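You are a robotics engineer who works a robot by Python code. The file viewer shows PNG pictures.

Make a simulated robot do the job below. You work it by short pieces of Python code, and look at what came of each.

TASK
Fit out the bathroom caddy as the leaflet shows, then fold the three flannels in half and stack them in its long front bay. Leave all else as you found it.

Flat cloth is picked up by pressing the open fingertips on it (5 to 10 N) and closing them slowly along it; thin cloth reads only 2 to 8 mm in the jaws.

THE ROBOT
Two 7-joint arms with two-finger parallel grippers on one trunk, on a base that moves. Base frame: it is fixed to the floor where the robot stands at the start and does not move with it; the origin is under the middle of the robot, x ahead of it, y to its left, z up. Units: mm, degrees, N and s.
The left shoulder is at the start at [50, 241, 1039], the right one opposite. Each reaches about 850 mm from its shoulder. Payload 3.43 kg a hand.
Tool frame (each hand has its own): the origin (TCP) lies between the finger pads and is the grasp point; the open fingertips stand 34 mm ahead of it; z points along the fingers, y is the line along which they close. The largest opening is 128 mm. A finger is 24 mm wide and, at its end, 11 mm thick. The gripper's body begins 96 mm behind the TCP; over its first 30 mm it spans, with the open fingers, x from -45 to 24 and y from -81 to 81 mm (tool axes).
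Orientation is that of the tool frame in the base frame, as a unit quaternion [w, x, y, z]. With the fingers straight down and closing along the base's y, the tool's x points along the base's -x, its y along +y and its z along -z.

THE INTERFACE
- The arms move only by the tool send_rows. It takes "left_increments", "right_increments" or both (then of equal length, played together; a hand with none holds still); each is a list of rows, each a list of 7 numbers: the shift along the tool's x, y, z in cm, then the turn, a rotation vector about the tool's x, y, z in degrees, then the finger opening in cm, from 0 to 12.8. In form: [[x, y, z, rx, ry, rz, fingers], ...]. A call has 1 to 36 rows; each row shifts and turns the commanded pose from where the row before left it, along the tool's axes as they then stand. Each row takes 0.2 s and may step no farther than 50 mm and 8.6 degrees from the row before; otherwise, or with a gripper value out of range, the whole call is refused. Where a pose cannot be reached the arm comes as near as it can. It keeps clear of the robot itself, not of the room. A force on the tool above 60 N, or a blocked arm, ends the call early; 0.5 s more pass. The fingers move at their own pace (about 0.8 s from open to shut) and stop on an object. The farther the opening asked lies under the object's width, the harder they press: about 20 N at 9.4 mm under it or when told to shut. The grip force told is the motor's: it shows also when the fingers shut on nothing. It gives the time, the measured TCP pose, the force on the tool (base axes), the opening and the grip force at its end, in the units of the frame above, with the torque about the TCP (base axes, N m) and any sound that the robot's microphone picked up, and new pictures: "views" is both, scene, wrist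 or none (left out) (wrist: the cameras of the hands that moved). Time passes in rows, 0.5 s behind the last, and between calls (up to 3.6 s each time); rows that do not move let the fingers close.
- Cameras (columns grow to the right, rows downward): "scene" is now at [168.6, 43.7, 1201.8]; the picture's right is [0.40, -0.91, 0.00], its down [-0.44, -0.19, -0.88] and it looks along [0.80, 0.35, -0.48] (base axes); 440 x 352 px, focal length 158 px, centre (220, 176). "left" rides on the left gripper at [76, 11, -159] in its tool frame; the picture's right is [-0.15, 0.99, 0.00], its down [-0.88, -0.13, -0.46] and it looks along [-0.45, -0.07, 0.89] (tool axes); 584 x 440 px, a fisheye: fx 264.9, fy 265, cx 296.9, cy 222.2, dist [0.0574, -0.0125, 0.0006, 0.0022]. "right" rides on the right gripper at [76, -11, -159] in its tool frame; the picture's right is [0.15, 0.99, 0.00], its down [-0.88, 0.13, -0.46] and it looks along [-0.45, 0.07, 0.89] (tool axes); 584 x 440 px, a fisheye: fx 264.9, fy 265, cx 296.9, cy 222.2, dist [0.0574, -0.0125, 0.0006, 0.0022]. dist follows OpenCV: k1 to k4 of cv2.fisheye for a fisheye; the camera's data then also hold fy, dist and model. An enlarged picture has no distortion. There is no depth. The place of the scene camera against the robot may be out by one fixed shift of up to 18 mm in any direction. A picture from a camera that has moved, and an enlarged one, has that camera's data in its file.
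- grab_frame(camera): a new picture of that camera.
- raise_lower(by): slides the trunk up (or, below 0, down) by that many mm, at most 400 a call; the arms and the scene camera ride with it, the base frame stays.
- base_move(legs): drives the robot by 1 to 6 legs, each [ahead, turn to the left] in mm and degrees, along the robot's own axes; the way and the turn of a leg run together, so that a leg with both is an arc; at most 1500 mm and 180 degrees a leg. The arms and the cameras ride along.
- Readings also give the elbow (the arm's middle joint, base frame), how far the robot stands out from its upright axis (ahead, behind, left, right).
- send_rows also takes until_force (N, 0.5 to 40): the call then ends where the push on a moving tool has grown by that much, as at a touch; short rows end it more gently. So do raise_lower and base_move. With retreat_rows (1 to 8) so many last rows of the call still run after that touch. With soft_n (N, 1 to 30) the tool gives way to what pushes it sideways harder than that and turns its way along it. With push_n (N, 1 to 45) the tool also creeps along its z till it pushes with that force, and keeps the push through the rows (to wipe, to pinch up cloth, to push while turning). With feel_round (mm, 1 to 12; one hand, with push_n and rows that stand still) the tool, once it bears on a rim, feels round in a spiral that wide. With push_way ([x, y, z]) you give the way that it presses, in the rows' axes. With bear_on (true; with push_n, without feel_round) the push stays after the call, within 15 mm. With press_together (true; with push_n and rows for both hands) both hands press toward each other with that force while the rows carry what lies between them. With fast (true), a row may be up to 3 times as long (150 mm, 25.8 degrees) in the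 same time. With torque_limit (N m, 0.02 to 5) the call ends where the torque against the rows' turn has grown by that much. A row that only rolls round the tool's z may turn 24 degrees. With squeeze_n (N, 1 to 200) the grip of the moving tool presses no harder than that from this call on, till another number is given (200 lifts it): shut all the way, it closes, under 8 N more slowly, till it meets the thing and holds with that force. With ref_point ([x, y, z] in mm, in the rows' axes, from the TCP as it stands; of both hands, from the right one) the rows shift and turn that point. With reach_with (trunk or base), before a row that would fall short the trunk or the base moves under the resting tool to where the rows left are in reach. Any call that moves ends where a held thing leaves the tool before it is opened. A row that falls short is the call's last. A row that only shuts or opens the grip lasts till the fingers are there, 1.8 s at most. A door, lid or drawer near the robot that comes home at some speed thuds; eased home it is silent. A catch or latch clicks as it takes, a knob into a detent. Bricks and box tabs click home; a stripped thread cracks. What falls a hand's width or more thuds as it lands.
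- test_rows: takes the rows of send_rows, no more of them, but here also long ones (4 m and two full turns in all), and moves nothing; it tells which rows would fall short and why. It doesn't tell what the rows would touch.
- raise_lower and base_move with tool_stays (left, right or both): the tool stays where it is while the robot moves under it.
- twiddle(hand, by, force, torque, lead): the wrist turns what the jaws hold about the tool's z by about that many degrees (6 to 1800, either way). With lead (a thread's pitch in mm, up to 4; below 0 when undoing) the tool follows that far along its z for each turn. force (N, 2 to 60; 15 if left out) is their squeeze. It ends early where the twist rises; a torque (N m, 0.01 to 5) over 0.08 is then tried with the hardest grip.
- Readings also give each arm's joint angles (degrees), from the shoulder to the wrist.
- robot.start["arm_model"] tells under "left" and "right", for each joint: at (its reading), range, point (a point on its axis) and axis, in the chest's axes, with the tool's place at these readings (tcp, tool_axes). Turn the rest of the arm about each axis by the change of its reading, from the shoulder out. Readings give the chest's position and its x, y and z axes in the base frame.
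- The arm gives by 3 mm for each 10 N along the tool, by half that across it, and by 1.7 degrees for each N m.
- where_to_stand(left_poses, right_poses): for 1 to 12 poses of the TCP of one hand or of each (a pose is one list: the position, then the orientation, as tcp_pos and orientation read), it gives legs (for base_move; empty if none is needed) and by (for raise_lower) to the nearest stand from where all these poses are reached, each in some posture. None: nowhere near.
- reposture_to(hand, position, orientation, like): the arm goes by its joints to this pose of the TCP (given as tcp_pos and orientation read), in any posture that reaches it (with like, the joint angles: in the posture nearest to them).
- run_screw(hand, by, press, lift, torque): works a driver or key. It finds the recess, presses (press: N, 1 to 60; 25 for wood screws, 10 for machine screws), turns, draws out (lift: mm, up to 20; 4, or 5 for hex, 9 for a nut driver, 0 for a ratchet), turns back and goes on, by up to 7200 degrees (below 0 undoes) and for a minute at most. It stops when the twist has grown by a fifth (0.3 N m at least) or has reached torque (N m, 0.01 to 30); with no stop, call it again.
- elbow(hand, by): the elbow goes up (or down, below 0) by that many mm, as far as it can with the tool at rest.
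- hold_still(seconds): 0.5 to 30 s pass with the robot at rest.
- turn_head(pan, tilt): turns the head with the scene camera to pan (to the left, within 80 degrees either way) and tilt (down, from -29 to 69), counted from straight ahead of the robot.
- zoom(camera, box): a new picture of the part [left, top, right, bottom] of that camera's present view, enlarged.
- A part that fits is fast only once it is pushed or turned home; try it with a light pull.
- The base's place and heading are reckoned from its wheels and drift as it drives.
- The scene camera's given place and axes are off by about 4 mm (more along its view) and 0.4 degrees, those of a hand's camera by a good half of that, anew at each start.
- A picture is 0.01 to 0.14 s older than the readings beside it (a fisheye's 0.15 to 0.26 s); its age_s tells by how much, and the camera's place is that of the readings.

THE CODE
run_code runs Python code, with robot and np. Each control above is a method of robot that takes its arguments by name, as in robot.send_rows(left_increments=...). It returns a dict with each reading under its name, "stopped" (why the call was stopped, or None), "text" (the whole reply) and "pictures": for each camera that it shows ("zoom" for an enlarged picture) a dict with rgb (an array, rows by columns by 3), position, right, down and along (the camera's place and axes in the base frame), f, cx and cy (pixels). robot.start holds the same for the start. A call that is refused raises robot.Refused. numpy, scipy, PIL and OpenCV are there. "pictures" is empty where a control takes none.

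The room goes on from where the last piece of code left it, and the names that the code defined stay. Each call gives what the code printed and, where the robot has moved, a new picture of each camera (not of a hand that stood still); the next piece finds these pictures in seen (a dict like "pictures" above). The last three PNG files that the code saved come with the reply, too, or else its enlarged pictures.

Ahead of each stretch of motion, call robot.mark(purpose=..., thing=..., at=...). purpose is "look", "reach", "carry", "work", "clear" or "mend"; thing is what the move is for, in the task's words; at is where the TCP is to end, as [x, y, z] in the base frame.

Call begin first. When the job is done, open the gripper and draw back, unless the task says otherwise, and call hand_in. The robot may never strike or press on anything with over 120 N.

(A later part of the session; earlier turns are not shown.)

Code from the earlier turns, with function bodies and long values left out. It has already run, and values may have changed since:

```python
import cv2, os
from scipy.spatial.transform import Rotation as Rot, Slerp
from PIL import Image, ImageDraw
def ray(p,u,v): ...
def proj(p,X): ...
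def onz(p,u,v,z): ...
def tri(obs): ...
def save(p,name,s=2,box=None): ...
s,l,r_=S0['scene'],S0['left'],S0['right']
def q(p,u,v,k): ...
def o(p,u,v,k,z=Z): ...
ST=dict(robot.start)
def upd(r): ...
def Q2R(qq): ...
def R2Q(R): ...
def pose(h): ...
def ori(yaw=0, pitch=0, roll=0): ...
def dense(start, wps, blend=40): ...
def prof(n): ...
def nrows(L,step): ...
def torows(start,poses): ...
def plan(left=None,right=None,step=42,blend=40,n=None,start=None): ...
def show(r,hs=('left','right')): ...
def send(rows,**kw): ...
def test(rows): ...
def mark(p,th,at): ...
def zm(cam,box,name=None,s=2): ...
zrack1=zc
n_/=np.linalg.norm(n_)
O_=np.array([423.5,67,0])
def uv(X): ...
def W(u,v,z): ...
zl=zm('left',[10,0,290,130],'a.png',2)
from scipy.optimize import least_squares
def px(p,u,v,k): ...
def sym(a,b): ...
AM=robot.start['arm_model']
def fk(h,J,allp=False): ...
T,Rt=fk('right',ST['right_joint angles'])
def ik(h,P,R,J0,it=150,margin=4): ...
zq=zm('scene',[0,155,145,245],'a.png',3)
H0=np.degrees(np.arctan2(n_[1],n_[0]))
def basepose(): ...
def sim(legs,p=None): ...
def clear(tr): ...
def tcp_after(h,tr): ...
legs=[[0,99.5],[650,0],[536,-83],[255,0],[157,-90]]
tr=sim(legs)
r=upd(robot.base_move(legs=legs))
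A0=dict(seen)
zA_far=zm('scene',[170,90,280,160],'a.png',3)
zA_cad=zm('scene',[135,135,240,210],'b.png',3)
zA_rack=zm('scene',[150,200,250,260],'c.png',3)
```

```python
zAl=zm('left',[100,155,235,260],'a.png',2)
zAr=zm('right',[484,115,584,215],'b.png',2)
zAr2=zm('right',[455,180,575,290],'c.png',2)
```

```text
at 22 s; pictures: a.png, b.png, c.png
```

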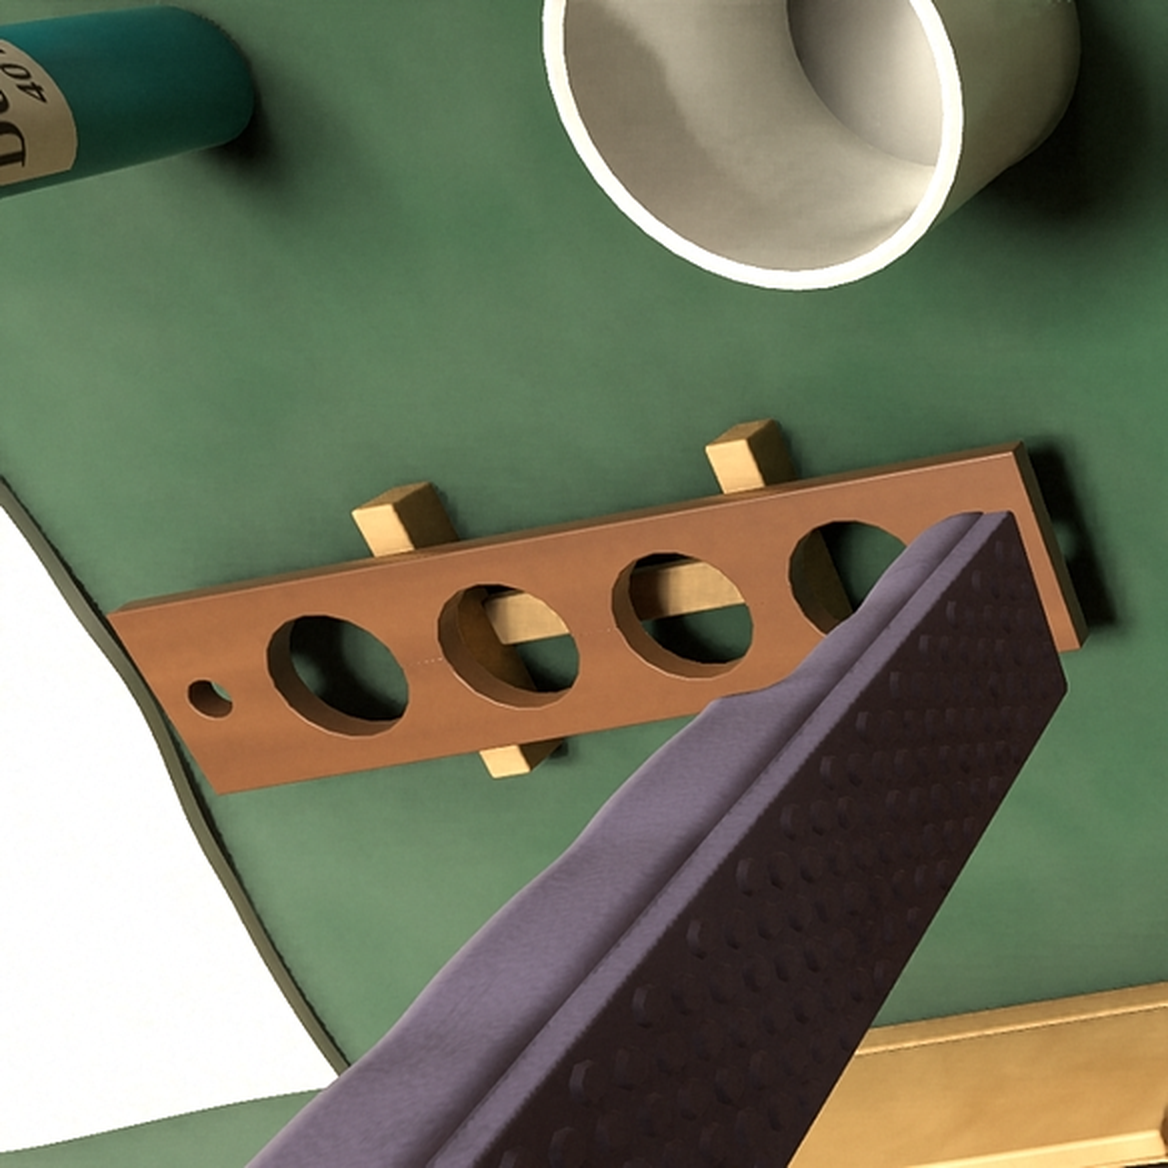

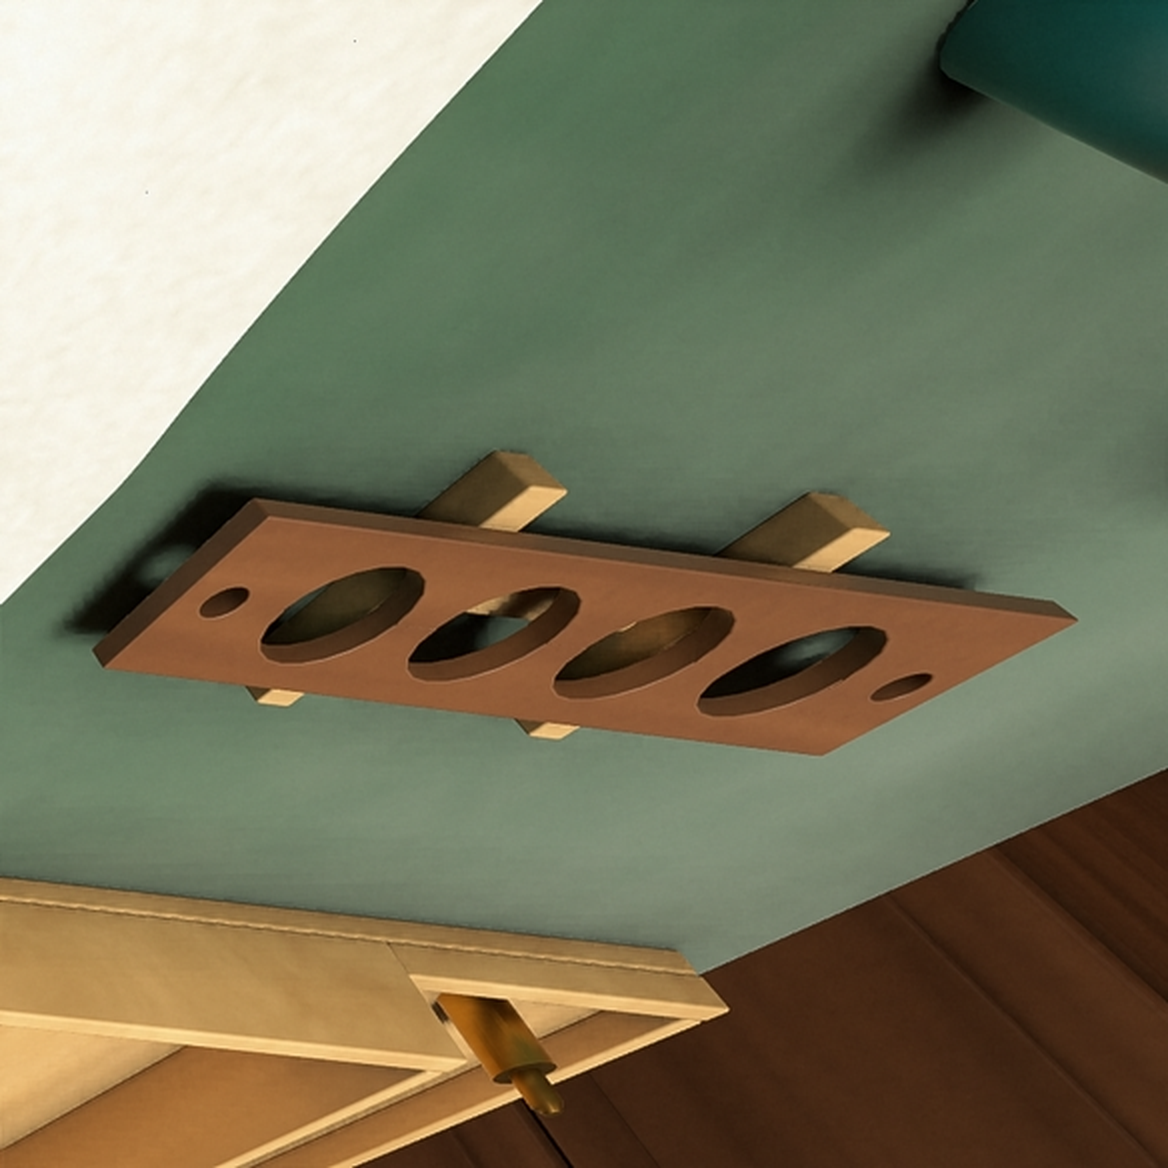

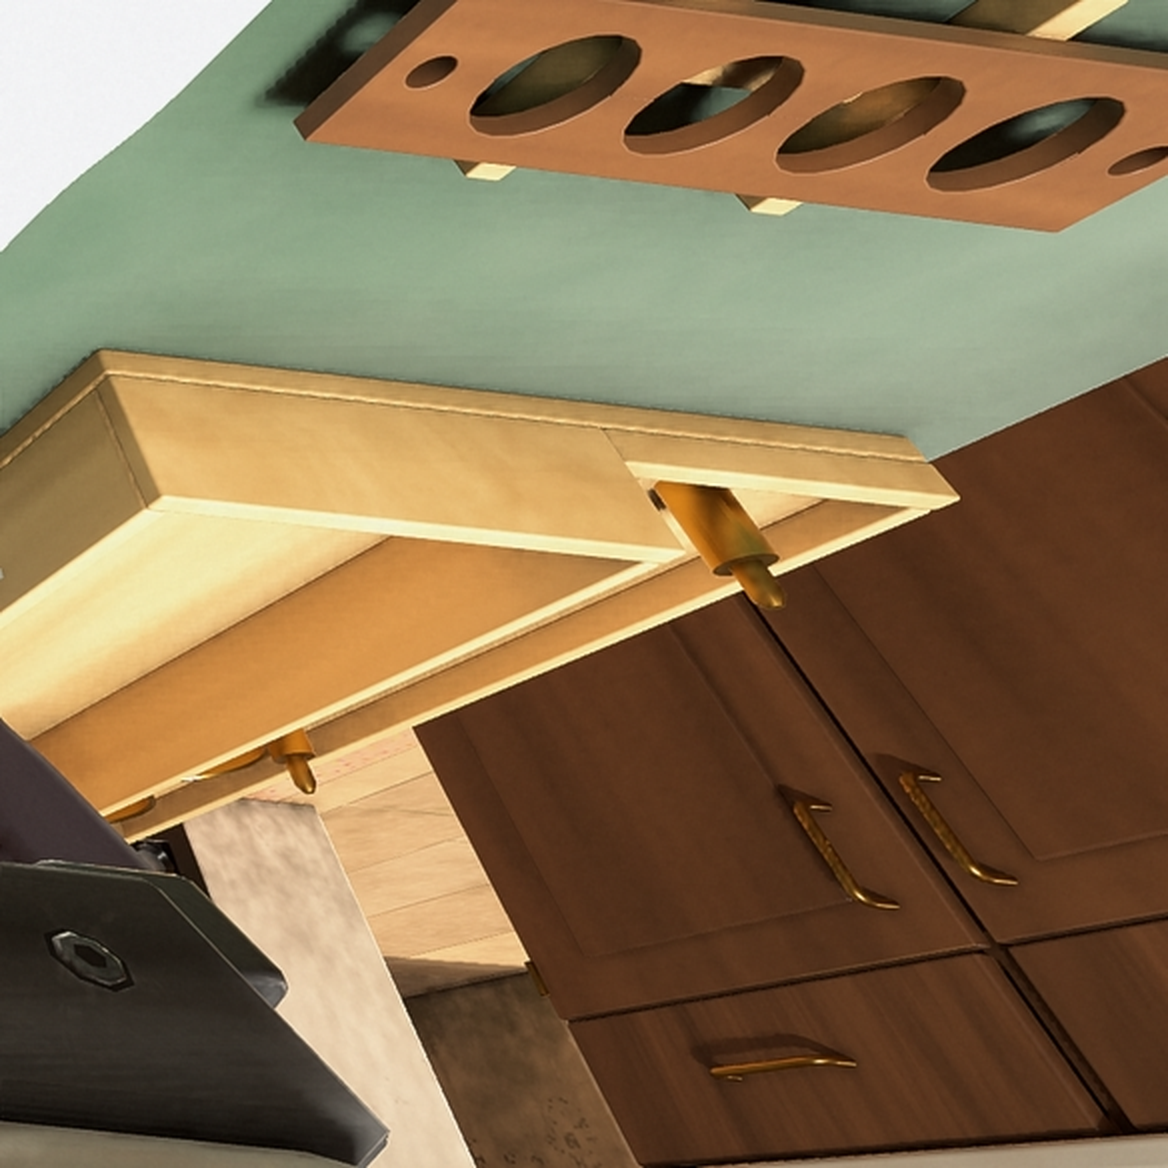

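```python
np.set_printoptions(precision=1, suppress=True, linewidth=170)
RT=Rot.from_euler('z',-H0,degrees=True)   # base -> nominal table frame
STAND=['S']; STANDS={'S':np.zeros(3),'A':np.zeros(3)}   # odometry correction du,dv,dh about pivot
PIV={'S':np.array([-423.5,55.8,0]),'A':np.r_[basepose()[:2],0]}
CAL={'scene':np.zeros(9),'left':np.zeros(6),'right':np.zeros(6)}
def tag(p,cam,stand=None,st=None,base=None):
    st=st or ST; p=dict(p); p['cam']=cam; p['stand']=stand or STAND[0]
    if cam=='scene':
        b=base or p; p['Rp']=np.array([b['right'],b['down'],b['along']]).T; p['Rc']=np.array(st['chest axes']).T
    else: p['Rp']=Q2R(st[cam+'_orientation']).as_matrix()
    return p
def standT(sd,S=None):
    d=(S or STANDS)[sd]; Rz=Rot.from_euler('z',d[2],degrees=True).as_matrix()
    return Rz@RT.as_matrix(), Rz@(RT.apply(-O_)-PIV[sd])+PIV[sd]+np.array([d[0],d[1],0])
def C(p,cal=None,S=None):
    c=(cal or CAL)[p['cam']]; Rp=p['Rp']
    pos=np.array(p['position'],float)+Rp@c[:3]
    if p['cam']=='scene': pos=pos+p['Rc']@c[6:9]
    dR=Rot.from_rotvec(Rp@c[3:6],degrees=True).as_matrix()
    A,b=standT(p['stand'],S); o_={k:p[k] for k in p if k in('f','fy','cx','cy','dist','model','rgb')}
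    o_['position']=A@pos+b
    for k in('right','down','along'): o_[k]=A@dR@np.array(p[k],float)
    return o_
def toT(X): A,b=standT(STAND[0]); return A@np.array(X,float)+b
def toB(X): A,b=standT(STAND[0]); return A.T@(np.array(X,float)-b)
def pose(h): A,b=standT(STAND[0]); return toT(ST[h+'_tcp_pos']),Rot.from_matrix(A)*Q2R(ST[h+'_orientation'])
def basepose():
    x,y,h=ST['robot x, y, heading']; a=toT([x,y,0]); return np.array([a[0],a[1],h-H0+STANDS[STAND[0]][2]])
def mark(p,th,at): robot.mark(purpose=p,thing=th,at=[float(x) for x in toB(at)])
def zm(cam,box,name=None,s=2):
    p=tag(robot.zoom(camera=cam,box=[float(b) for b in box])['pictures']['zoom'],cam); p['k']=s
    if name: save(p,name,s)
    return p
def grab(cam,name=None,s=2):
    p=tag(robot.grab_frame(camera=cam)['pictures'][cam],cam); p['k']=s
    if name: save(p,name,s)
    return p
STAND[0]='A'
print([np.abs(np.array(zA_cad[k])-A0['scene'][k]).max() for k in('right','down','along')])
for nm,cam,k in(('zA_far','scene',3),('zA_cad','scene',3),('zA_rack','scene',3),('zAl','left',2),('zAr','right',2),('zAr2','right',2)):
    globals()[nm]=tag(globals()[nm],cam); globals()[nm]['k']=k
OBS=[]
def ob(p,**kw):
    for n,(u,v) in kw.items(): OBS.append((p,n,(u+.5)/p['k']-.5,(v+.5)/p['k']-.5))
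ob(zAl,r1=(108,614),r2=(219,793),r3=(1013,455),h1=(210,698),k1=(353,511),k2=(394,503),k3=(431,482),k4=(706,447),k5=(744,439))
ob(zAr,r1=(268,517),r2=(104,668),r3=(1078,621),r4=(822,755),h1=(224,602),h2=(903,687),k1=(531,487),k2=(567,490),k3=(530,454),k4=(857,531),k5=(890,534),cRLt=(729,1011),cRLb=(676,951),p1=(551,1109))
ob(zA_rack,r1=(1186,640),r2=(1175,437),r3=(89,583),r4=(172,387),h1=(1122,529),h2=(188,482),k1=(871,701),k2=(819,699),k3=(820,742),k4=(434,681),k5=(384,678),cFLb=(1026,138))
ob(zA_cad,cFLb=(1166,879),cRLb=(84,838),cRLt=(59,767),cFLt=(1176,702),cMLt=(487,679),p1=(292,609),p2=(492,281),cRRt=(481,154),cFRt=(1173,172))
ob(zAr2,cFLb=(101,350),cRLb=(905,437),cRLt=(960,497),cFLt=(161,496),cMLt=(685,551),p1=(774,603),p2=(310,791))
PTS={}; EXTRA=[]
def BA(free_stands=(),verbose=True,only=None):
    names=sorted({o_[1] for o_ in OBS if sum(1 for x in OBS if x[1]==o_[1])>=2})
    obs=[o_ for o_ in OBS if o_[1] in names]
    for n in names:
        if n not in PTS: PTS[n]=tri([(C(p),u,v) for p,m,u,v in obs if m==n])[0]
    pics={id(o_[0]):o_[0] for o_ in obs}
    def unpack(x):
        cal={'scene':x[:9],'left':x[9:15],'right':x[15:21]}; S=dict(STANDS); i=21
        for s_ in free_stands: S[s_]=x[i:i+3]; i+=3
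        return cal,S,{n:x[i+3*j:i+3*j+3] for j,n in enumerate(names)}
    sig=np.r_[[3,3,4.5],[.35]*3,[10]*3,[1.8]*3,[.2]*3,[1.8]*3,[.2]*3]
    def res(x,det=False):
        cal,S,P=unpack(x); cs={i:C(p,cal,S) for i,p in pics.items()}; out=[]
        for p,n,u,v in obs:
            c=cs[id(p)]; d=np.linalg.norm(P[n]-c['position']); e=(proj(c,P[n])-[u,v])*d/c['f']
            out.append(e/(.25+d*.0006))
        if det: return out
        return np.r_[np.concatenate(out),x[:21]/sig,np.concatenate([np.atleast_1d(f(P,cal)) for f in EXTRA]) if EXTRA else []]
    x0=np.r_[CAL['scene'],CAL['left'],CAL['right'],np.concatenate([STANDS[s_] for s_ in free_stands]) if free_stands else [],np.concatenate([PTS[n] for n in names])]
    s_=least_squares(res,x0,loss='soft_l1',f_scale=2,x_scale='jac',max_nfev=30); cal,S,P=unpack(s_.x)
    CAL.update(cal);STANDS.update(S);PTS.update(P)
    with np.printoptions(precision=2):
        print('cal',CAL,'stands',STANDS)
    e=res(s_.x,True); print('rms',np.sqrt(np.mean(np.square(e))),'bad',[(o_[1],o_[0]['cam'],x) for o_,x in zip(obs,e) if np.linalg.norm(x)>2.5])
    if verbose:
        for n in names:
            if only is None or n in only: print(n,PTS[n],end='; ')
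        print()
EXTRA.append(lambda P,c:[(P['r1'][2]-P[k][2])/.3 for k in('r2','r3','r4','h1','h2')]+[(P['p1'][2]-P['p2'][2])/.5,(P['cFLb'][2]-P['cRLb'][2])/.3,(P['cFLb'][2]-P['k3'][2])/.5,(P['cFLt'][2]-P['cMLt'][2])/.3])
BA()
print(np.linalg.norm(PTS['h1']-PTS['h2']),np.linalg.norm(PTS['p1']-PTS['p2']))
```

```text
[np.float64(0.0), np.float64(0.0), np.float64(0.0)]
cal {'scene': array([ 0.21,  0.46,  0.07, -0.07,  0.23, -0.41, -2.54, -2.58, -4.43]), 'left': array([-0.38,  0.05,  0.59, -0.04, -0.  , -0.14]), 'right': array([-0.1 ,  0.03, -0.79, -0.1 ,  0.06,  0.18])} stands {'S': array([0., 0., 0.]), 'A': array([0., 0., 0.])}
rms 0.5416260139942538 bad [('p1', 'scene', array([0.2, 2.5]))]
cFLb [404.7 336.6 799.5]; cFLt [404.  335.8 861.3]; cMLt [580.5 344.1 861.4]; cRLb [702.7 349.  799.3]; cRLt [701.8 349.8 826.2]; h1 [379.5 468.5 822.9]; h2 [569.5 475.4 823. ]; k1 [426.5 504.8 814.7]; k2 [436.2 505.1 814.1]; k3 [436.1 505.3 799.6]; k4 [510.5 507.9 815.1]; k5 [519.6 508.2 814.7]; p1 [640.1 323.3 862. ]; p2 [648.2 134.4 862.2]; r1 [367.  491.6 822.9]; r2 [368.8 444.4 822.8]; r3 [580.2 499.2 822.9]; r4 [581.7 452.2 822.9]; 
190.054901709745 189.00232720792724
at 22 s; pictures: none, as the robot has not moved
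```

```python
d=PTS['cRLb']-PTS['cFLb']; a=-np.degrees(np.arctan2(d[1],d[0]))
STANDS['A']=np.array([0,0,a]); Rz=Rot.from_euler('z',a,degrees=True)
pp=Rz.apply(PTS['cFLb']-PIV['A'])+PIV['A']; STANDS['A'][:2]=np.array([360,345])-pp[:2]
PTS.clear(); BA(); print(basepose())
def at(p,u,v,z): return onz(C(p),(u+.5)/p['k']-.5,(v+.5)/p['k']-.5,z)
def ortho(p,z,ur,vr,name=None,s=3,grid=20,pts=(),circ=()):
    # seen from the front: up = +u, right = -v
    c=C(p); us=np.arange(ur[1],ur[0],-1/s); vs=np.arange(vr[1],vr[0],-1/s); V,U=np.meshgrid(vs,us)
    D=np.stack([U,V,np.full_like(U,z)],-1)-c['position']; x,y,zz_=D@c['right'],D@c['down'],D@c['along']
    if c.get('model')=='fisheye':
        r=np.hypot(x,y)+1e-9; th=np.arctan2(r,zz_); k=c['dist']; rd=th*(1+k[0]*th**2+k[1]*th**4+k[2]*th**6+k[3]*th**8); mx=c['cx']+c['f']*rd*x/r; my=c['cy']+c['fy']*rd*y/r
    else: mx=c['cx']+c['f']*x/zz_; my=c['cy']+c['f']*y/zz_
    im=Image.fromarray(cv2.remap(np.asarray(c['rgb']).astype(np.uint8),mx.astype(np.float32),my.astype(np.float32),cv2.INTER_CUBIC))
    if name:
        d=ImageDraw.Draw(im,'RGBA'); X=lambda v:(vr[1]-v)*s; Y=lambda u:(ur[1]-u)*s
        if grid:
            for u in range(int(np.ceil(ur[0]/grid)*grid),int(ur[1]),grid): d.line([0,Y(u),im.width,Y(u)],fill=(255,255,255,50)); d.text((2,Y(u)-11),str(u),fill=(255,0,0,255))
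            for v in range(int(np.ceil(vr[0]/grid)*grid),int(vr[1]),grid): d.line([X(v),0,X(v),im.height],fill=(255,255,255,50)); d.text((X(v)+2,2),str(v),fill=(255,0,0,255))
        for P in pts: d.line([X(P[1])-6,Y(P[0]),X(P[1])+6,Y(P[0])],fill=(0,255,255,255)); d.line([X(P[1]),Y(P[0])-6,X(P[1]),Y(P[0])+6],fill=(0,255,255,255))
        for u,v,r in circ: d.ellipse([X(v+r),Y(u+r),X(v-r),Y(u-r)],outline=(0,255,255,255))
        im.save(name)
    return im
A0s=tag(A0['scene'],'scene'); A0s['k']=1; A0l=tag(A0['left'],'left'); A0l['k']=1; A0r=tag(A0['right'],'right'); A0r['k']=1
print('table',at(A0s,57,310,800),at(A0s,421,333,800),at(zA_far,256,421,800),at(zA_far,1182,440,800))
for n,(u,v,z) in dict(lid1=(236,693,800),lid2=(333,497,800),red1=(277,597,800),red2=(329,588,800),red3=(216,558,800),soap=(466,445,800),cupR=(950,462,800),yel=(1145,525,800),pink=(1038,650,800),dish1=(1004,615,800),dish2=(1150,619,800),lf1=(422,712,800),lf2=(803,718,800),lf3=(477,463,800)).items(): print(n,at(zA_far,u,v,z),end='; ')
print('\nring',at(zA_cad,548,300,826),at(zA_cad,598,207,826),at(zA_cad,481,154,826),at(zA_cad,1173,172,826))
ortho(zA_rack,823,(310,560),(440,520),'a.png',s=5,grid=10,pts=[PTS['h1'],PTS['h2']])
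zA_teal=zm('scene',[100,228,240,305],'b.png',3)
zA_teal2=zm('left',[60,95,230,185],'c.png',2)
```

```text
cal {'scene': array([ 0.21,  0.46,  0.07, -0.07,  0.23, -0.41, -2.54, -2.58, -4.43]), 'left': array([-0.38,  0.05,  0.59, -0.04, -0.  , -0.14]), 'right': array([-0.1 ,  0.03, -0.79, -0.1 ,  0.06,  0.18])} stands {'S': array([0., 0., 0.]), 'A': array([-21.5 ,   8.22,  -2.38])}
rms 0.5416261754371963 bad [('p1', 'scene', array([0.2, 2.5]))]
cFLb [360.  345.  799.5]; cFLt [359.3 344.2 861.3]; cMLt [535.9 345.2 861.4]; cRLb [658.3 345.  799.3]; cRLt [657.4 345.9 826.2]; h1 [340.3 477.9 822.9]; h2 [530.4 476.9 823. ]; k1 [388.8 512.1 814.7]; k2 [398.4 512.1 814.1]; k3 [398.4 512.3 799.6]; k4 [472.8 511.8 815.1]; k5 [481.9 511.7 814.7]; p1 [594.7 321.9 862. ]; p2 [594.9 132.9 862.2]; r1 [328.8 501.5 822.9]; r2 [328.6 454.2 822.8]; r3 [542.1 500.2 822.9]; r4 [541.6 453.2 822.9]; 
[376.4 904.1 -92.3]
table [680.8 654.6 800. ] [ 17.5 654.2 800. ] [ 678.9 -650.9  800. ] [  22.8 -653.9  800. ]
lid1 [ 595.  -167.7  800. ]; lid2 [ 596.6 -484.   800. ]; red1 [ 599.3 -303.9  800. ]; red2 [ 572.5 -320.2  800. ]; red3 [ 647.1 -365.3  800. ]; soap [ 523.5 -603.9  800. ]; cupR [ 191.9 -589.4  800. ]; yel [  83.2 -465.9  800. ]; pink [ 179.2 -253.3  800. ]; dish1 [ 191. -304.  800.]; dish2 [ 110.3 -303.5  800. ]; lf1 [ 498.2 -150.4  800. ]; lf2 [ 308.8 -155.5  800. ]; lf3 [ 511.8 -563.2  800. ]; 
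ring [594.6  79.5 826. ] [594.7   0.1 826. ] [656.8 -47.6 826. ] [360.6 -48.6 826. ]
at 22 s; pictures: a.png, b.png, c.png
```

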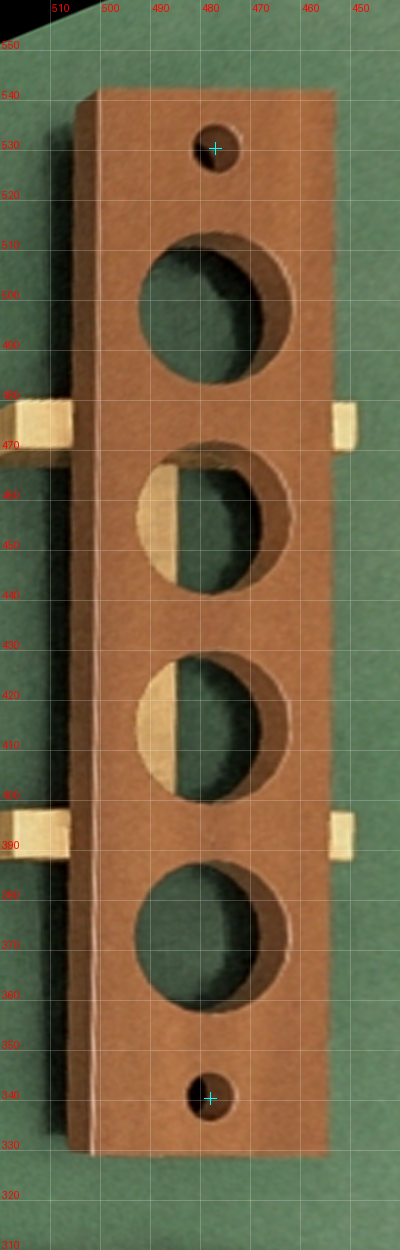

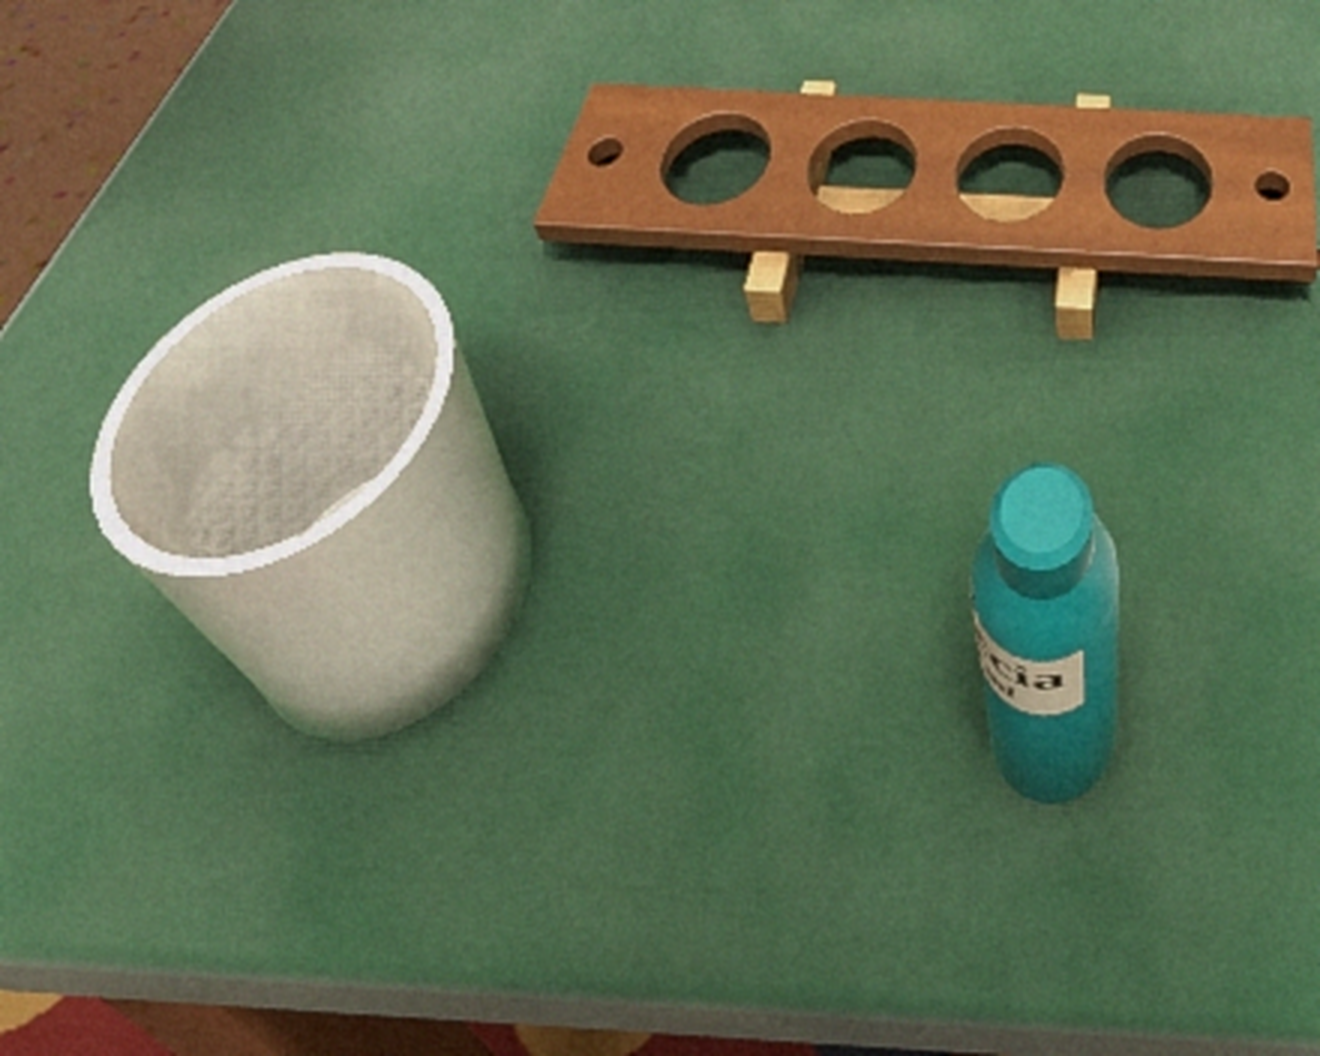

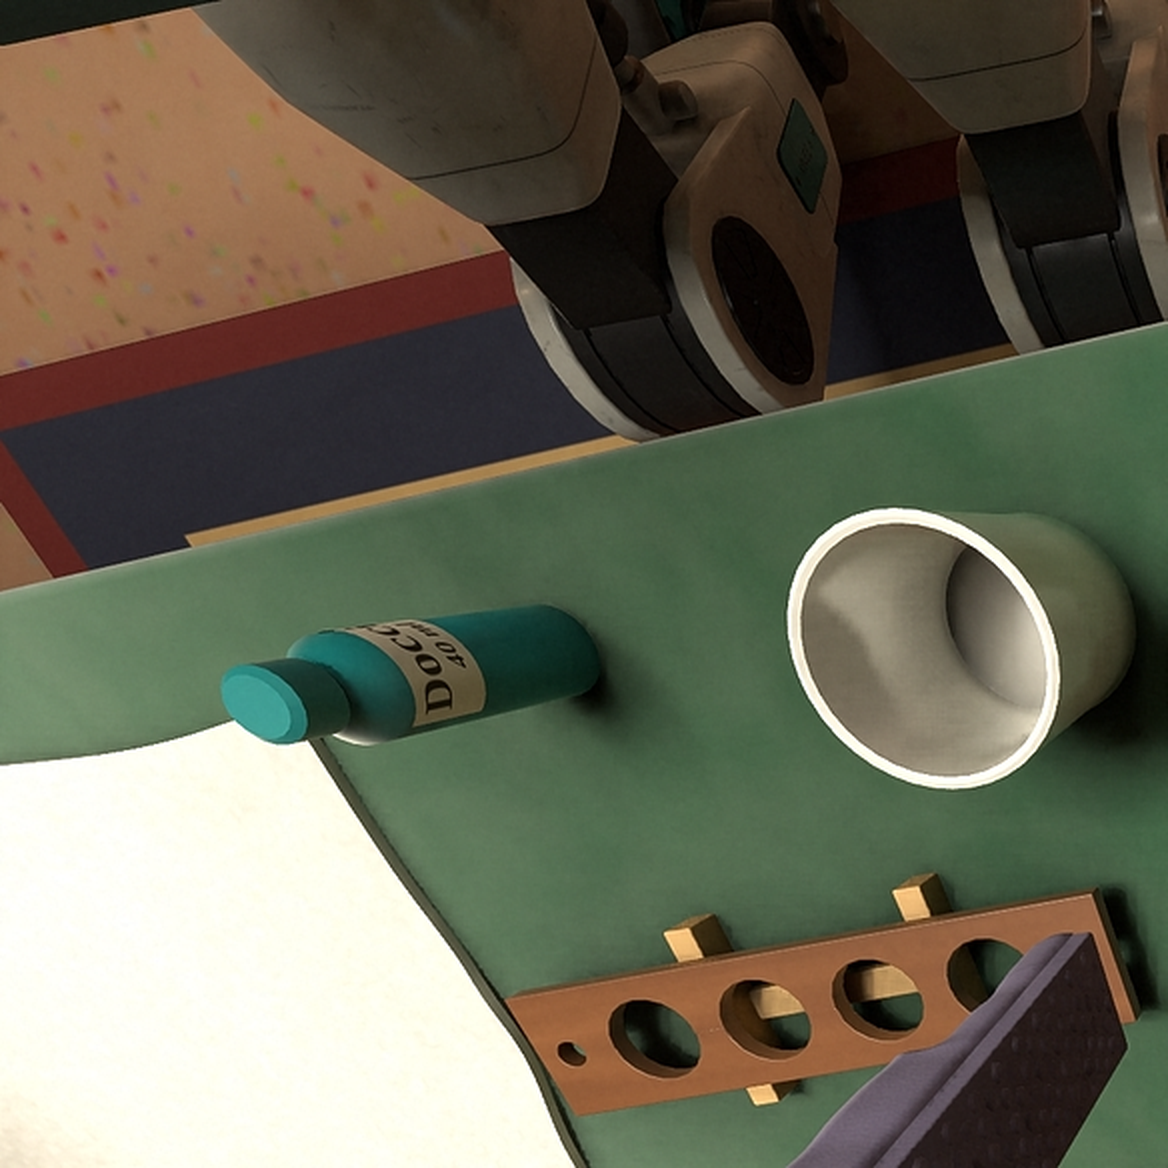

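```python
zA_teal['k']=3; zA_teal2['k']=2
ob(zA_teal,teal=(1042,509)); ob(zA_teal2,teal=(259,702))
print(tri([(C(p),u,v) for p,m,u,v in OBS if m=='teal']))
def rim(p,pts,z):
    P=np.array([at(p,u,v,z)[:2] for u,v in pts]); A=np.c_[2*P,np.ones(len(P))]; s_=np.linalg.lstsq(A,(P**2).sum(1),rcond=None)[0]
    r=np.sqrt(s_[2]+s_[0]**2+s_[1]**2); return np.r_[s_[:2],r,np.std(np.linalg.norm(P-s_[:2],axis=1))]
for z in (880,885,890): print(z,rim(zA_teal,[(345,253),(455,350),(90,475),(200,575),(380,497),(190,315)],z),rim(zA_teal2,[(895,507),(787,620),(950,789),(1061,675),(845,735),(1010,570)],z))
print(pose('left'))
RC=(PTS['h1']+PTS['h2'])/2; lam=22
def tcp_for(pt,R,d): return np.array(pt,float)-R.apply([0,0,d])
PC=np.array([594.8,227.4,849.])
for yw in(-180.3,-0.3):
    Rg=ori(yw,lam); g=tcp_for([RC[0],RC[1],819],Rg,24); Rp_=ori(-90,lam); pl=tcp_for(PC,Rp_,24)
    W_=[(g+[0,0,70],Rg,75),(g,Rg,75),(g+[0,0,70],Rg,36),(pl+[0,0,50],Rp_,36),(pl,Rp_,36)]
    J=ST['left_joint angles']; print(yw,g,pl)
    s0=(*pose('left'),128); rows=torows(s0,W_); test({'left_increments':rows})
```

```text
(array([391.5, 604.4, 901.6]), array([0.8, 0.8]))
880 [552.1 580.2  33.9   0.3] [544.2 584.5  33.5   0.9]
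885 [549.1 582.7  33.3   0.3] [546.5 584.7  32.9   0.9]
890 [546.1 585.2  32.8   0.2] [548.9 585.   32.4   0.8]
(array([ 671.3,  523.7, 1026.2]), Rotation.from_matrix(array([[ 0.,  1.,  0.],
                            [ 1., -0.,  0.],
                            [ 0.,  0., -1.]])))
-180.3 [444.3 477.3 841.3] [594.8 236.4 871.3]
left hand would fall short: row 1, 2, 3, 4, 5 (row 1: joint 1, 7 at its end (1 is at the shoulder); short by 93.0 mm and 33.0 degrees; another posture of the arm reaches the last pose; with reach_with the robot looks for a place from which the rows are in reach)
-0.3 [426.3 477.4 841.3] [594.8 236.4 871.3]
left hand would fall short: row 1, 2, 3, 4, 5 (row 1: joint 1, 2 at its end (1 is at the shoulder); short by 106.0 mm and 36.0 degrees; another posture of the arm reaches the last pose; with reach_with the robot looks for a place from which the rows are in reach)
at 22 s; pictures: scene
```

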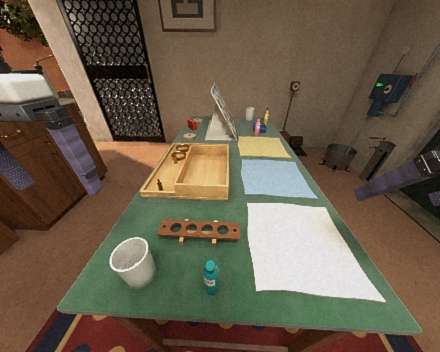

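```python
def chestT(stand=None,dz=0):
    if stand is None:
        A,b=standT(STAND[0]); return toT(ST['chest position'])+[0,0,dz],A@np.array(ST['chest axes']).T
    u,v,h,z=stand; return np.array([u,v,z],float),Rot.from_euler('z',h,degrees=True).as_matrix()
def ikT(h,P,R,J0,stand=None,**k):
    c,A=chestT(stand); return ik(h,A.T@(np.array(P,float)-c),Rot.from_matrix(A.T)*R,J0,**k)
def elbowT(h,J,stand=None):
    c,A=chestT(stand); return A@fk(h,J,True)[2][3]+c
def jm(h,J): lo,hi=np.array(AM[h]['range']).T; return np.minimum(J-lo,hi-J)
def sols(h,P,R,stand=None,N=40,seed=0):
    rng=np.random.default_rng(seed); lo,hi=np.array(AM[h]['range']).T; out=[]
    for i in range(N):
        J,e=ikT(h,P,R,lo+(hi-lo)*rng.random(7),stand,it=50)
        if e<1 and all(np.abs(J-x).max()>15 for x in out): out.append(J)
    return sorted(out,key=lambda J:-jm(h,J).min())
def track(h,J,wps,stand=None,n=5):
    worst=999;em=0;Js=[]
    for a,b in zip(wps[:-1],wps[1:]):
        sl=Slerp([0,1],Rot.concatenate([a[1],b[1]]))
        for t in np.linspace(0,1,n+1)[1:]:
            J,e=ikT(h,(1-t)*np.array(a[0])+t*np.array(b[0]),sl(t),J,stand,it=25); em=max(em,e); worst=min(worst,jm(h,J).min())
        Js.append(J)
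    return em,worst,Js
for yw in(-180.3,-0.3):
    Rg=ori(yw,lam); g=tcp_for([RC[0],RC[1],819],Rg,24)
    W_=[(g+[0,0,70],Rg,75),(g,Rg,75),(g+[0,0,70],Rg,36),(pl+[0,0,50],Rp_,36),(pl,Rp_,36)]
    print(yw)
    for J in sols('left',W_[0][0],Rg)[:8]:
        em,w,Js=track('left',J,W_); print(J,'el',elbowT('left',J),round(em,1),round(w),Js[-1],elbowT('left',Js[-1]))
```

```text
-180.3
[ 80.9  39.7 -61.4 109.5  98.1 -92.9 -18. ] el [ 785.1  587.  1009.2] 0.3 22 [ 84.6  33.8 -70.5  70.8  66.9 -86.4  36.2] [ 756.5  568.6 1020.6]
[ 132.2   37.1 -125.5  109.5  -47.5   55.5  144.1] el [ 776.5  637.  1203. ] 73.8 4 [  98.6    6.4 -143.     6.   -30.7   84.5  168. ] [ 621.   533.5 1069.5]
[ 137.5   33.5 -132.8  109.5  139.6  -51.5  -41.1] el [ 761.9  646.  1226.4] 0.1 4 [ 122.7   23.3 -143.    70.8  121.   -50.5   33.6] [ 712.1  585.9 1182.1]
[ 65.3  29.  -40.  109.4 -93.5 110.2 162.7] el [739.1 578.6 937. ] 68.9 4 [  63.2   10.2   -2.2   64.1 -160.   106.5  168. ] [653.6 559.  919.4]
[  64.7   28.4  -39.2  109.5   86.  -110.9  -17.4] el [736.6 578.6 933.9] 0.3 4 [ 71.6  26.5 -44.4  70.8  47.4 -98.   28.7] [725.5 563.9 962.9]
[-47.8 143.   54.4 109.5 -47.4  55.5 144. ] el [ 776.3  637.1 1203.4] 95.0 4 [-54.9 143.   29.1  75.4 -26.5  35.5 168. ] [ 780.7  617.9 1170.5]
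[-62.  137.5  72.6 109.5 -60.1  65.6 152.6] el [ 797.3  618.7 1147.2] 95.0 4 [-54.9 143.   29.1  75.4 -26.5  35.5 168. ] [ 780.7  617.9 1170.5]
[-47.7 143.   54.3 109.5 132.7 -55.4 -36. ] el [ 776.3  637.4 1203.7] 25.4 4 [-62.  143.   53.5  81.  100.1 -54.1  42. ] [ 775.   602.8 1149.3]
-0.3
[ 127.7    3.3 -119.5   88.7  -56.3   90.6  -19.2] el [ 601.4  590.8 1220.9] 0.3 23 [ 111.    32.1 -117.7   70.8  -81.6   63.7 -140.8] [ 750.2  579.4 1127.9]
[ 127.2    3.6 -118.9   88.7  123.1  -91.1  161.1] el [ 602.7  589.4 1219. ] 0.3 7 [ 110.7   32.3 -117.2   70.8   98.   -64.    39.2] [ 750.8  579.3 1126.6]
[107.    9.6 -94.   88.6 -77.1 111.  -10.3] el [ 630.9  545.4 1127.8] 0.3 4 [  98.2   35.2  -94.6   70.8  -97.4   75.1 -140.7] [ 762.6  573.8 1075.4]
[ 112.7    8.9 -101.    88.6  108.3 -105.3  168. ] el [ 627.6  554.7 1154.9] 0.3 4 [ 107.    33.7 -110.1   70.8   92.9  -67.5   39.6] [ 756.5  577.5 1110.7]
at 22 s; pictures: none, as the robot has not moved
```

```python
def repost(h,P,R,like=None):
    A,b=standT(STAND[0]); kw={} if like is None else dict(like=[float(x) for x in like])
    r=upd(robot.reposture_to(hand=h,position=[float(x) for x in toB(P)],orientation=R2Q(Rot.from_matrix(A.T)*R),**kw)); show(r,[h]); return r
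def where(h):
    p,R=pose(h); m=R.as_matrix(); y=m[:,1]; yaw=np.degrees(np.arctan2(-y[0],y[1])); z=Rot.from_euler('z',-yaw,degrees=True).apply(m[:,2])
    print(h,'T',p,'yaw %.1f pitch %.1f ytilt %.1f'%(yaw,np.degrees(np.arctan2(z[0],-z[2])),np.degrees(np.arcsin(y[2]))),'F',standT(STAND[0])[0]@np.array(ST[h+'_force']))
Rg=ori(-0.3,lam); g=tcp_for([RC[0],RC[1],819],Rg,24); hov=g+[-10,0,155]
b=basepose(); stand=(b[0],b[1],b[2],1139)
J,e=ikT('left',hov,Rg,[120,10,-110,88,-60,90,-19],stand); print(J,e,elbowT('left',J,stand))
W_=[(hov,Rg),(g,Rg),(g+[0,0,70],Rg),(pl+[0,0,50],Rp_),(pl,Rp_)]; print(track('left',J,W_,stand))
mark('reach','rack',hov)
r=upd(robot.raise_lower(by=100)); show(r,[])
r=repost('left',hov,Rg,J); where('left')
```

```text
[ 120.9    3.  -113.8   86.4  -62.3   94.3  -15.7] 0.024990648044467982 [ 602.4  574.1 1291.4]
(np.float64(0.23895176378689428), np.float64(22.455155201778027), [array([ 106.2,    0.1, -124.5,   88.1,  -73.6,   79.3,   -9.5]), array([ 113.6,    2.6, -119.8,   90. ,  -68.5,   85.4,  -11.8]), array([ 106.3,   31.4, -119.1,   71. ,  -84.6,   58.6, -138.3]), array([ 101.5,   30.5, -120.8,   70.1,  -87.2,   53.6, -136.5])])
stopped: None t 23.9 base [551.6, 1038.8, -73.5] chest [548.0, 1035.3, 1139.3]
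Traceback (most recent call last):
  File "code20", line 14, in <module>
    r=repost('left',hov,Rg,J); where('left')
  File "code20", line 4, in repost
    r=upd(robot.reposture_to(hand=h,position=[float(x) for x in toB(P)],orientation=R2Q(Rot.from_matrix(A.T)*R),**kw)); show(r,[h]); return r
          ~~~~~~~~~~~~~~~~~~^^^^^^^^^^^^^^^^^^^^^^^^^^^^^^^^^^^^^^^^^^^^^^^^^^^^^^^^^^^^^^^^^^^^^^^^^^^^^^^^^^^^^^^^^
Refused: it found no way there; nothing moved
at 24 s; pictures: scene, right, left
```

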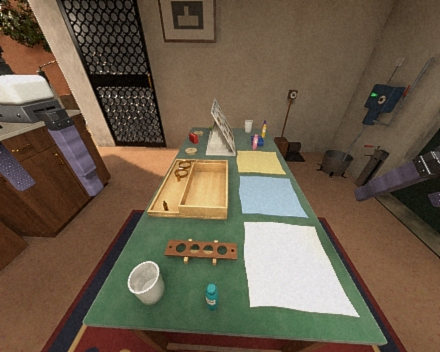

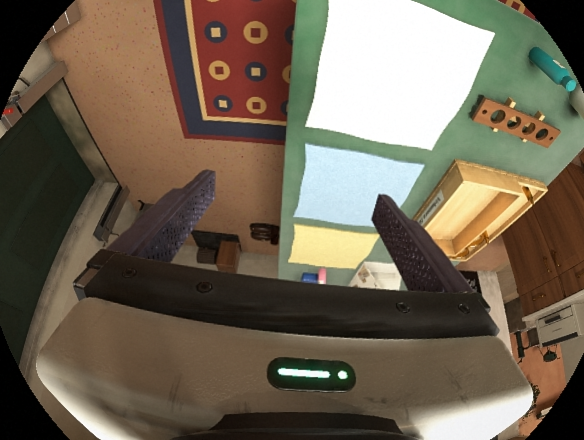

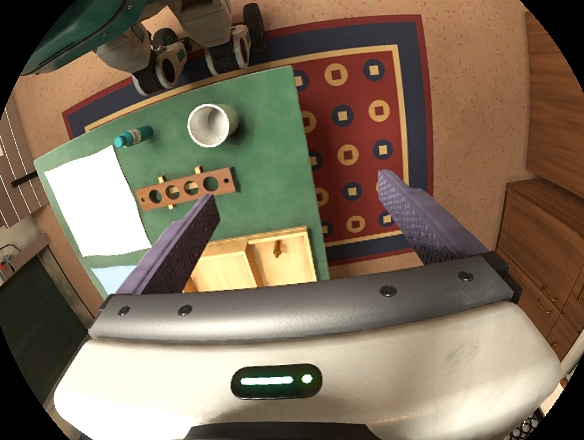

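```python
def jpath(h,J0,J1,n=21):
    c,A=chestT(); P=np.array([A@fk(h,np.array(J0)*(1-t)+np.array(J1)*t)[0]+c for t in np.linspace(0,1,n)])
    a,b=P[0],P[-1]; d=b-a; t=np.clip((P-a)@d/max(d@d,1e-9),0,1); dev=np.linalg.norm(P-(a+t[:,None]*d),axis=1).max()
    return round(dev),round(min(a[2],b[2])-P[:,2].min()),P
Jl=np.array(ST['left_joint angles']); print(Jl,pose('left')[0])
print(jpath('left',Jl,J))
for P,yw,pt in[(hov,-.3,22),([520,480,1000],-45,22),([600,480,1000],-90,22),([671,523,1126],-92,0),([560,450,1000],-60,10),([444,477,1000],-180,22)]:
    print(P,yw)
    for Jx in sols('left',P,ori(yw,pt),N=40)[:8]: print('  ',Jx,jpath('left',Jl,Jx)[:2],elbowT('left',Jx))
```

```text
[ -11.3  131.1   31.3  107.4  -47.1   90.8 -146.5] [ 671.1  523.3 1125.3]
(108, 11, array([[ 671.3,  523.2, 1125.2],
       [ 704.6,  524.8, 1124.5],
       [ 730.4,  527.5, 1116.6],
       [ 747.3,  529. , 1102.7],
       [ 754.4,  528. , 1084.7],
       [ 751.3,  523.9, 1064.9],
       [ 738.4,  516.8, 1045.5],
       [ 716.3,  507.7, 1028.4],
       [ 686.6,  497.9, 1014.9],
       [ 650.9,  489.1, 1005.6],
       [ 611.4,  482.5, 1000.3],
       [ 570.2,  479.4,  998.1],
       [ 529.8,  480.1,  997.7],
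       [ 492.3,  484.1,  997.7],
       [ 459.5,  490.4,  997. ],
       [ 433. ,  497.1,  994.9],
       [ 413.8,  502.3,  991.6],
       [ 402.4,  503.9,  988. ],
       [ 398.8,  500.2,  985.9],
       [ 402.2,  490.6,  987.8],
       [ 411.6,  475.2,  996.5]]))
[416.3 477.4 996.3] -0.3
   [ 125.6    1.7 -119.4   87.8  -57.3   89.6  -17.8] (99, 10) [ 591.9  584.5 1311.8]
   [ 124.3    2.4 -117.8   87.8  121.1  -91.   163. ] (313, 15) [ 595.4  580.7 1306.3]
   [104.2   8.  -93.3  87.8 -79.4 111.   -9.3] (136, 30) [ 621.9  540.8 1214. ]
[520, 480, 1000] -45
   [ 131.    28.  -118.6  118.6  -78.6   81.9  -52.1] (101, 11) [ 731.6  617.7 1316.9]
   [ 125.6   30.3 -112.7  118.7   98.3  -87.2  128.8] (261, 0) [ 741.6  606.8 1294.3]
   [ 146.1   17.4 -135.5  118.7  113.1  -64.7  122.3] (283, 6) [ 682.7  659.6 1380.1]
   [ 100.8   33.7  -85.9  118.6   85.9 -109.1  129.6] (261, 2) [ 755.4  572.2 1191.1]
   [ 99.2  33.6 -84.1 118.7 -94.9 110.5 -50.5] (140, 32) [ 754.8  570.6 1184. ]
[600, 480, 1000] -90
   [ 84.1  62.  -65.2 131.9  80.  -99.   68.5] (241, 0) [ 869.1  669.8 1130.9]
   [ 135.4   60.1 -122.8  131.9  -89.9   74.1 -109.3] (122, 7) [ 865.8  705.1 1251.9]
   [  75.4   59.6  -55.3  131.9 -102.3  103.9 -112.4] (137, 16) [ 862.6  663.1 1107.2]
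   [ -21.   136.    27.8  131.9  -79.7   52.1 -111.5] (25, 0) [ 815.1  734.7 1347.1]
   [  69.7   57.2  -48.6  131.9   75.8 -107.8   66.6] (251, 0) [ 856.   658.1 1089. ]
   [ 150.9   52.3 -141.4  131.9   95.3  -62.2   70.1] (223, 0) [ 843.6  721.7 1306. ]
   [-17.  142.5  21.6 132.  104.7 -44.9  66.4] (261, 0) [ 789.6  743.6 1373.4]
   [-62.  116.4  76.9 131.9  86.5 -83.3  70.4] (309, 0) [ 873.9  692.  1208.2]
[671, 523, 1126] -92
   [ 156.4   57.4 -130.   107.3  -54.6   99.9 -138.8] (110, 55) [ 860.1  747.9 1298.9]
   [ 147.7   60.5 -118.3  107.3  122.1 -104.6   44.4] (324, 8) [ 867.7  733.6 1276.1]
   [ -38.4  118.2   69.4  107.3  -59.7  107.4 -133.8] (12, 2) [ 870.6  724.7 1262.7]
   [ 133.5   62.9 -100.3  107.3  118.1 -111.    48.3] (338, 7) [ 872.6  713.4 1245.9]
   [ -46.6  117.1   79.8  107.3  118.1 -111.    48.3] (367, 0) [ 872.7  713.4 1245.9]
   [ 133.3   62.9 -100.1  107.3  -61.9  111.  -131.7] (118, 50) [ 872.7  713.2 1245.6]
   [ -4.1 143.   16.6 107.3 143.  -82.   23.9] (322, 0) [ 791.1  797.4 1388.2]
[560, 450, 1000] -60
   [ 130.    40.7 -121.4  111.8  106.4  -77.9   94.3] (256, 0) [ 791.7  639.1 1289.5]
   [ 133.6   38.8 -126.   111.8  -71.1   74.6  -86.7] (106, 11) [ 784.6  644.3 1304. ]
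   [ 142.7   32.1 -138.4  111.8  117.   -65.1   89. ] (253, 2) [ 756.9  660.6 1344.6]
   [-51.7 138.6  60.8 111.8 105.3 -79.4  94.8] (313, 0) [ 794.5  636.8 1282.8]
   [  86.8   43.5  -68.3  111.8   84.8 -110.5   97.5] (289, 0) [ 800.9  596.5 1133.5]
   [ 86.8  43.5 -68.3 111.7 -95.3 110.5 -82.5] (144, 26) [ 800.8  596.4 1133.4]
   [-43.5 143.   50.1 111.8 -68.9  71.8 -87.8] (17, 0) [ 777.3  649.  1316.7]
[444, 477, 1000] -180
   [ 78.8  39.8 -61.  110.3  96.4 -92.4 -17.9] (277, 0) [ 785.5  588.2 1100.5]
   [ 132.    36.5 -127.4  110.2  -47.7   53.2  144. ] (73, 0) [ 773.9  634.9 1303.4]
   [ 136.3   33.5 -133.1  110.2  138.   -49.9  -40.2] (259, 0) [ 761.7  641.6 1322.3]
   [ 62.9  28.7 -39.3 110.2 -95.4 110.2 162.2] (137, 30) [ 737.9  582.1 1026.5]
   [  62.3   28.1  -38.5  110.2   83.9 -111.   -17.9] (292, 0) [ 735.1  582.2 1023.3]
   [-48.9 143.   53.8 110.2 -48.8  53.9 144.8] (25, 0) [ 776.   633.5 1299.5]
   [-62.  137.6  70.6 110.2 -60.8  63.5 152.7] (26, 0) [ 796.7  617.7 1246.9]
   [-48.9 143.   53.8 110.2 131.2 -53.9 -35.2] (276, 0) [ 776.   633.6 1299.6]
at 24 s; pictures: none, as the robot has not moved
```

```python
A1={k:tag(v,k) for k,v in seen.items()}
for v in A1.values(): v['k']=1
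zB_cad=zm('scene',[140,152,236,226]); zB_l=zm('left',[130,150,325,290]); zB_r=zm('right',[420,85,570,260])
for P,yw,J0 in[([470,477,990],-20,[128,15,-118,103,-68,85,-33]),([520,480,1000],-45,[131,28,-118.6,118.6,-78.6,82,-52]),([600,480,1000],-90,[125,60,-110,132,-90,80,-110])]:
    J,e=ikT('left',P,ori(yw,lam),J0); print(J)
    try:
        mark('reach','rack',P); r=repost('left',P,ori(yw,lam),J); where('left'); break
    except robot.Refused as ex: print('refused',ex)
```

```text
[ 127.4   13.2 -119.   103.6  -68.2   85.4  -31. ]
refused it found no way there; nothing moved
[ 131.    28.  -118.6  118.6  -78.6   81.9  -52.1]
refused it found no way there; nothing moved
[ 124.9   62.6 -110.9  131.9  -92.2   79.9 -109.4]
stopped: None t 28.7 base [551.6, 1038.9, -73.5] chest [548.1, 1035.5, 1138.9]
left tcp [900.4, 709.2, 999.9] q [0.157, 0.57, 0.798, -0.111] F [-0.3, -0.6, -1.4] Tq [0.01, -0.12, 0.15] w 128.0 0.1 J [119.9, 63.3, -105.3, 132.0, -93.4, 82.4, -109.3] el [1090.0, 1000.0, 1212.0]
left T [600.2 479.5 999.9] yaw -89.9 pitch 22.2 ytilt 0.1 F [-0.5 -0.5 -1.4]
at 29 s; pictures: scene, left, 044_zoom.png, 045_zoom.png, 046_zoom.png
```

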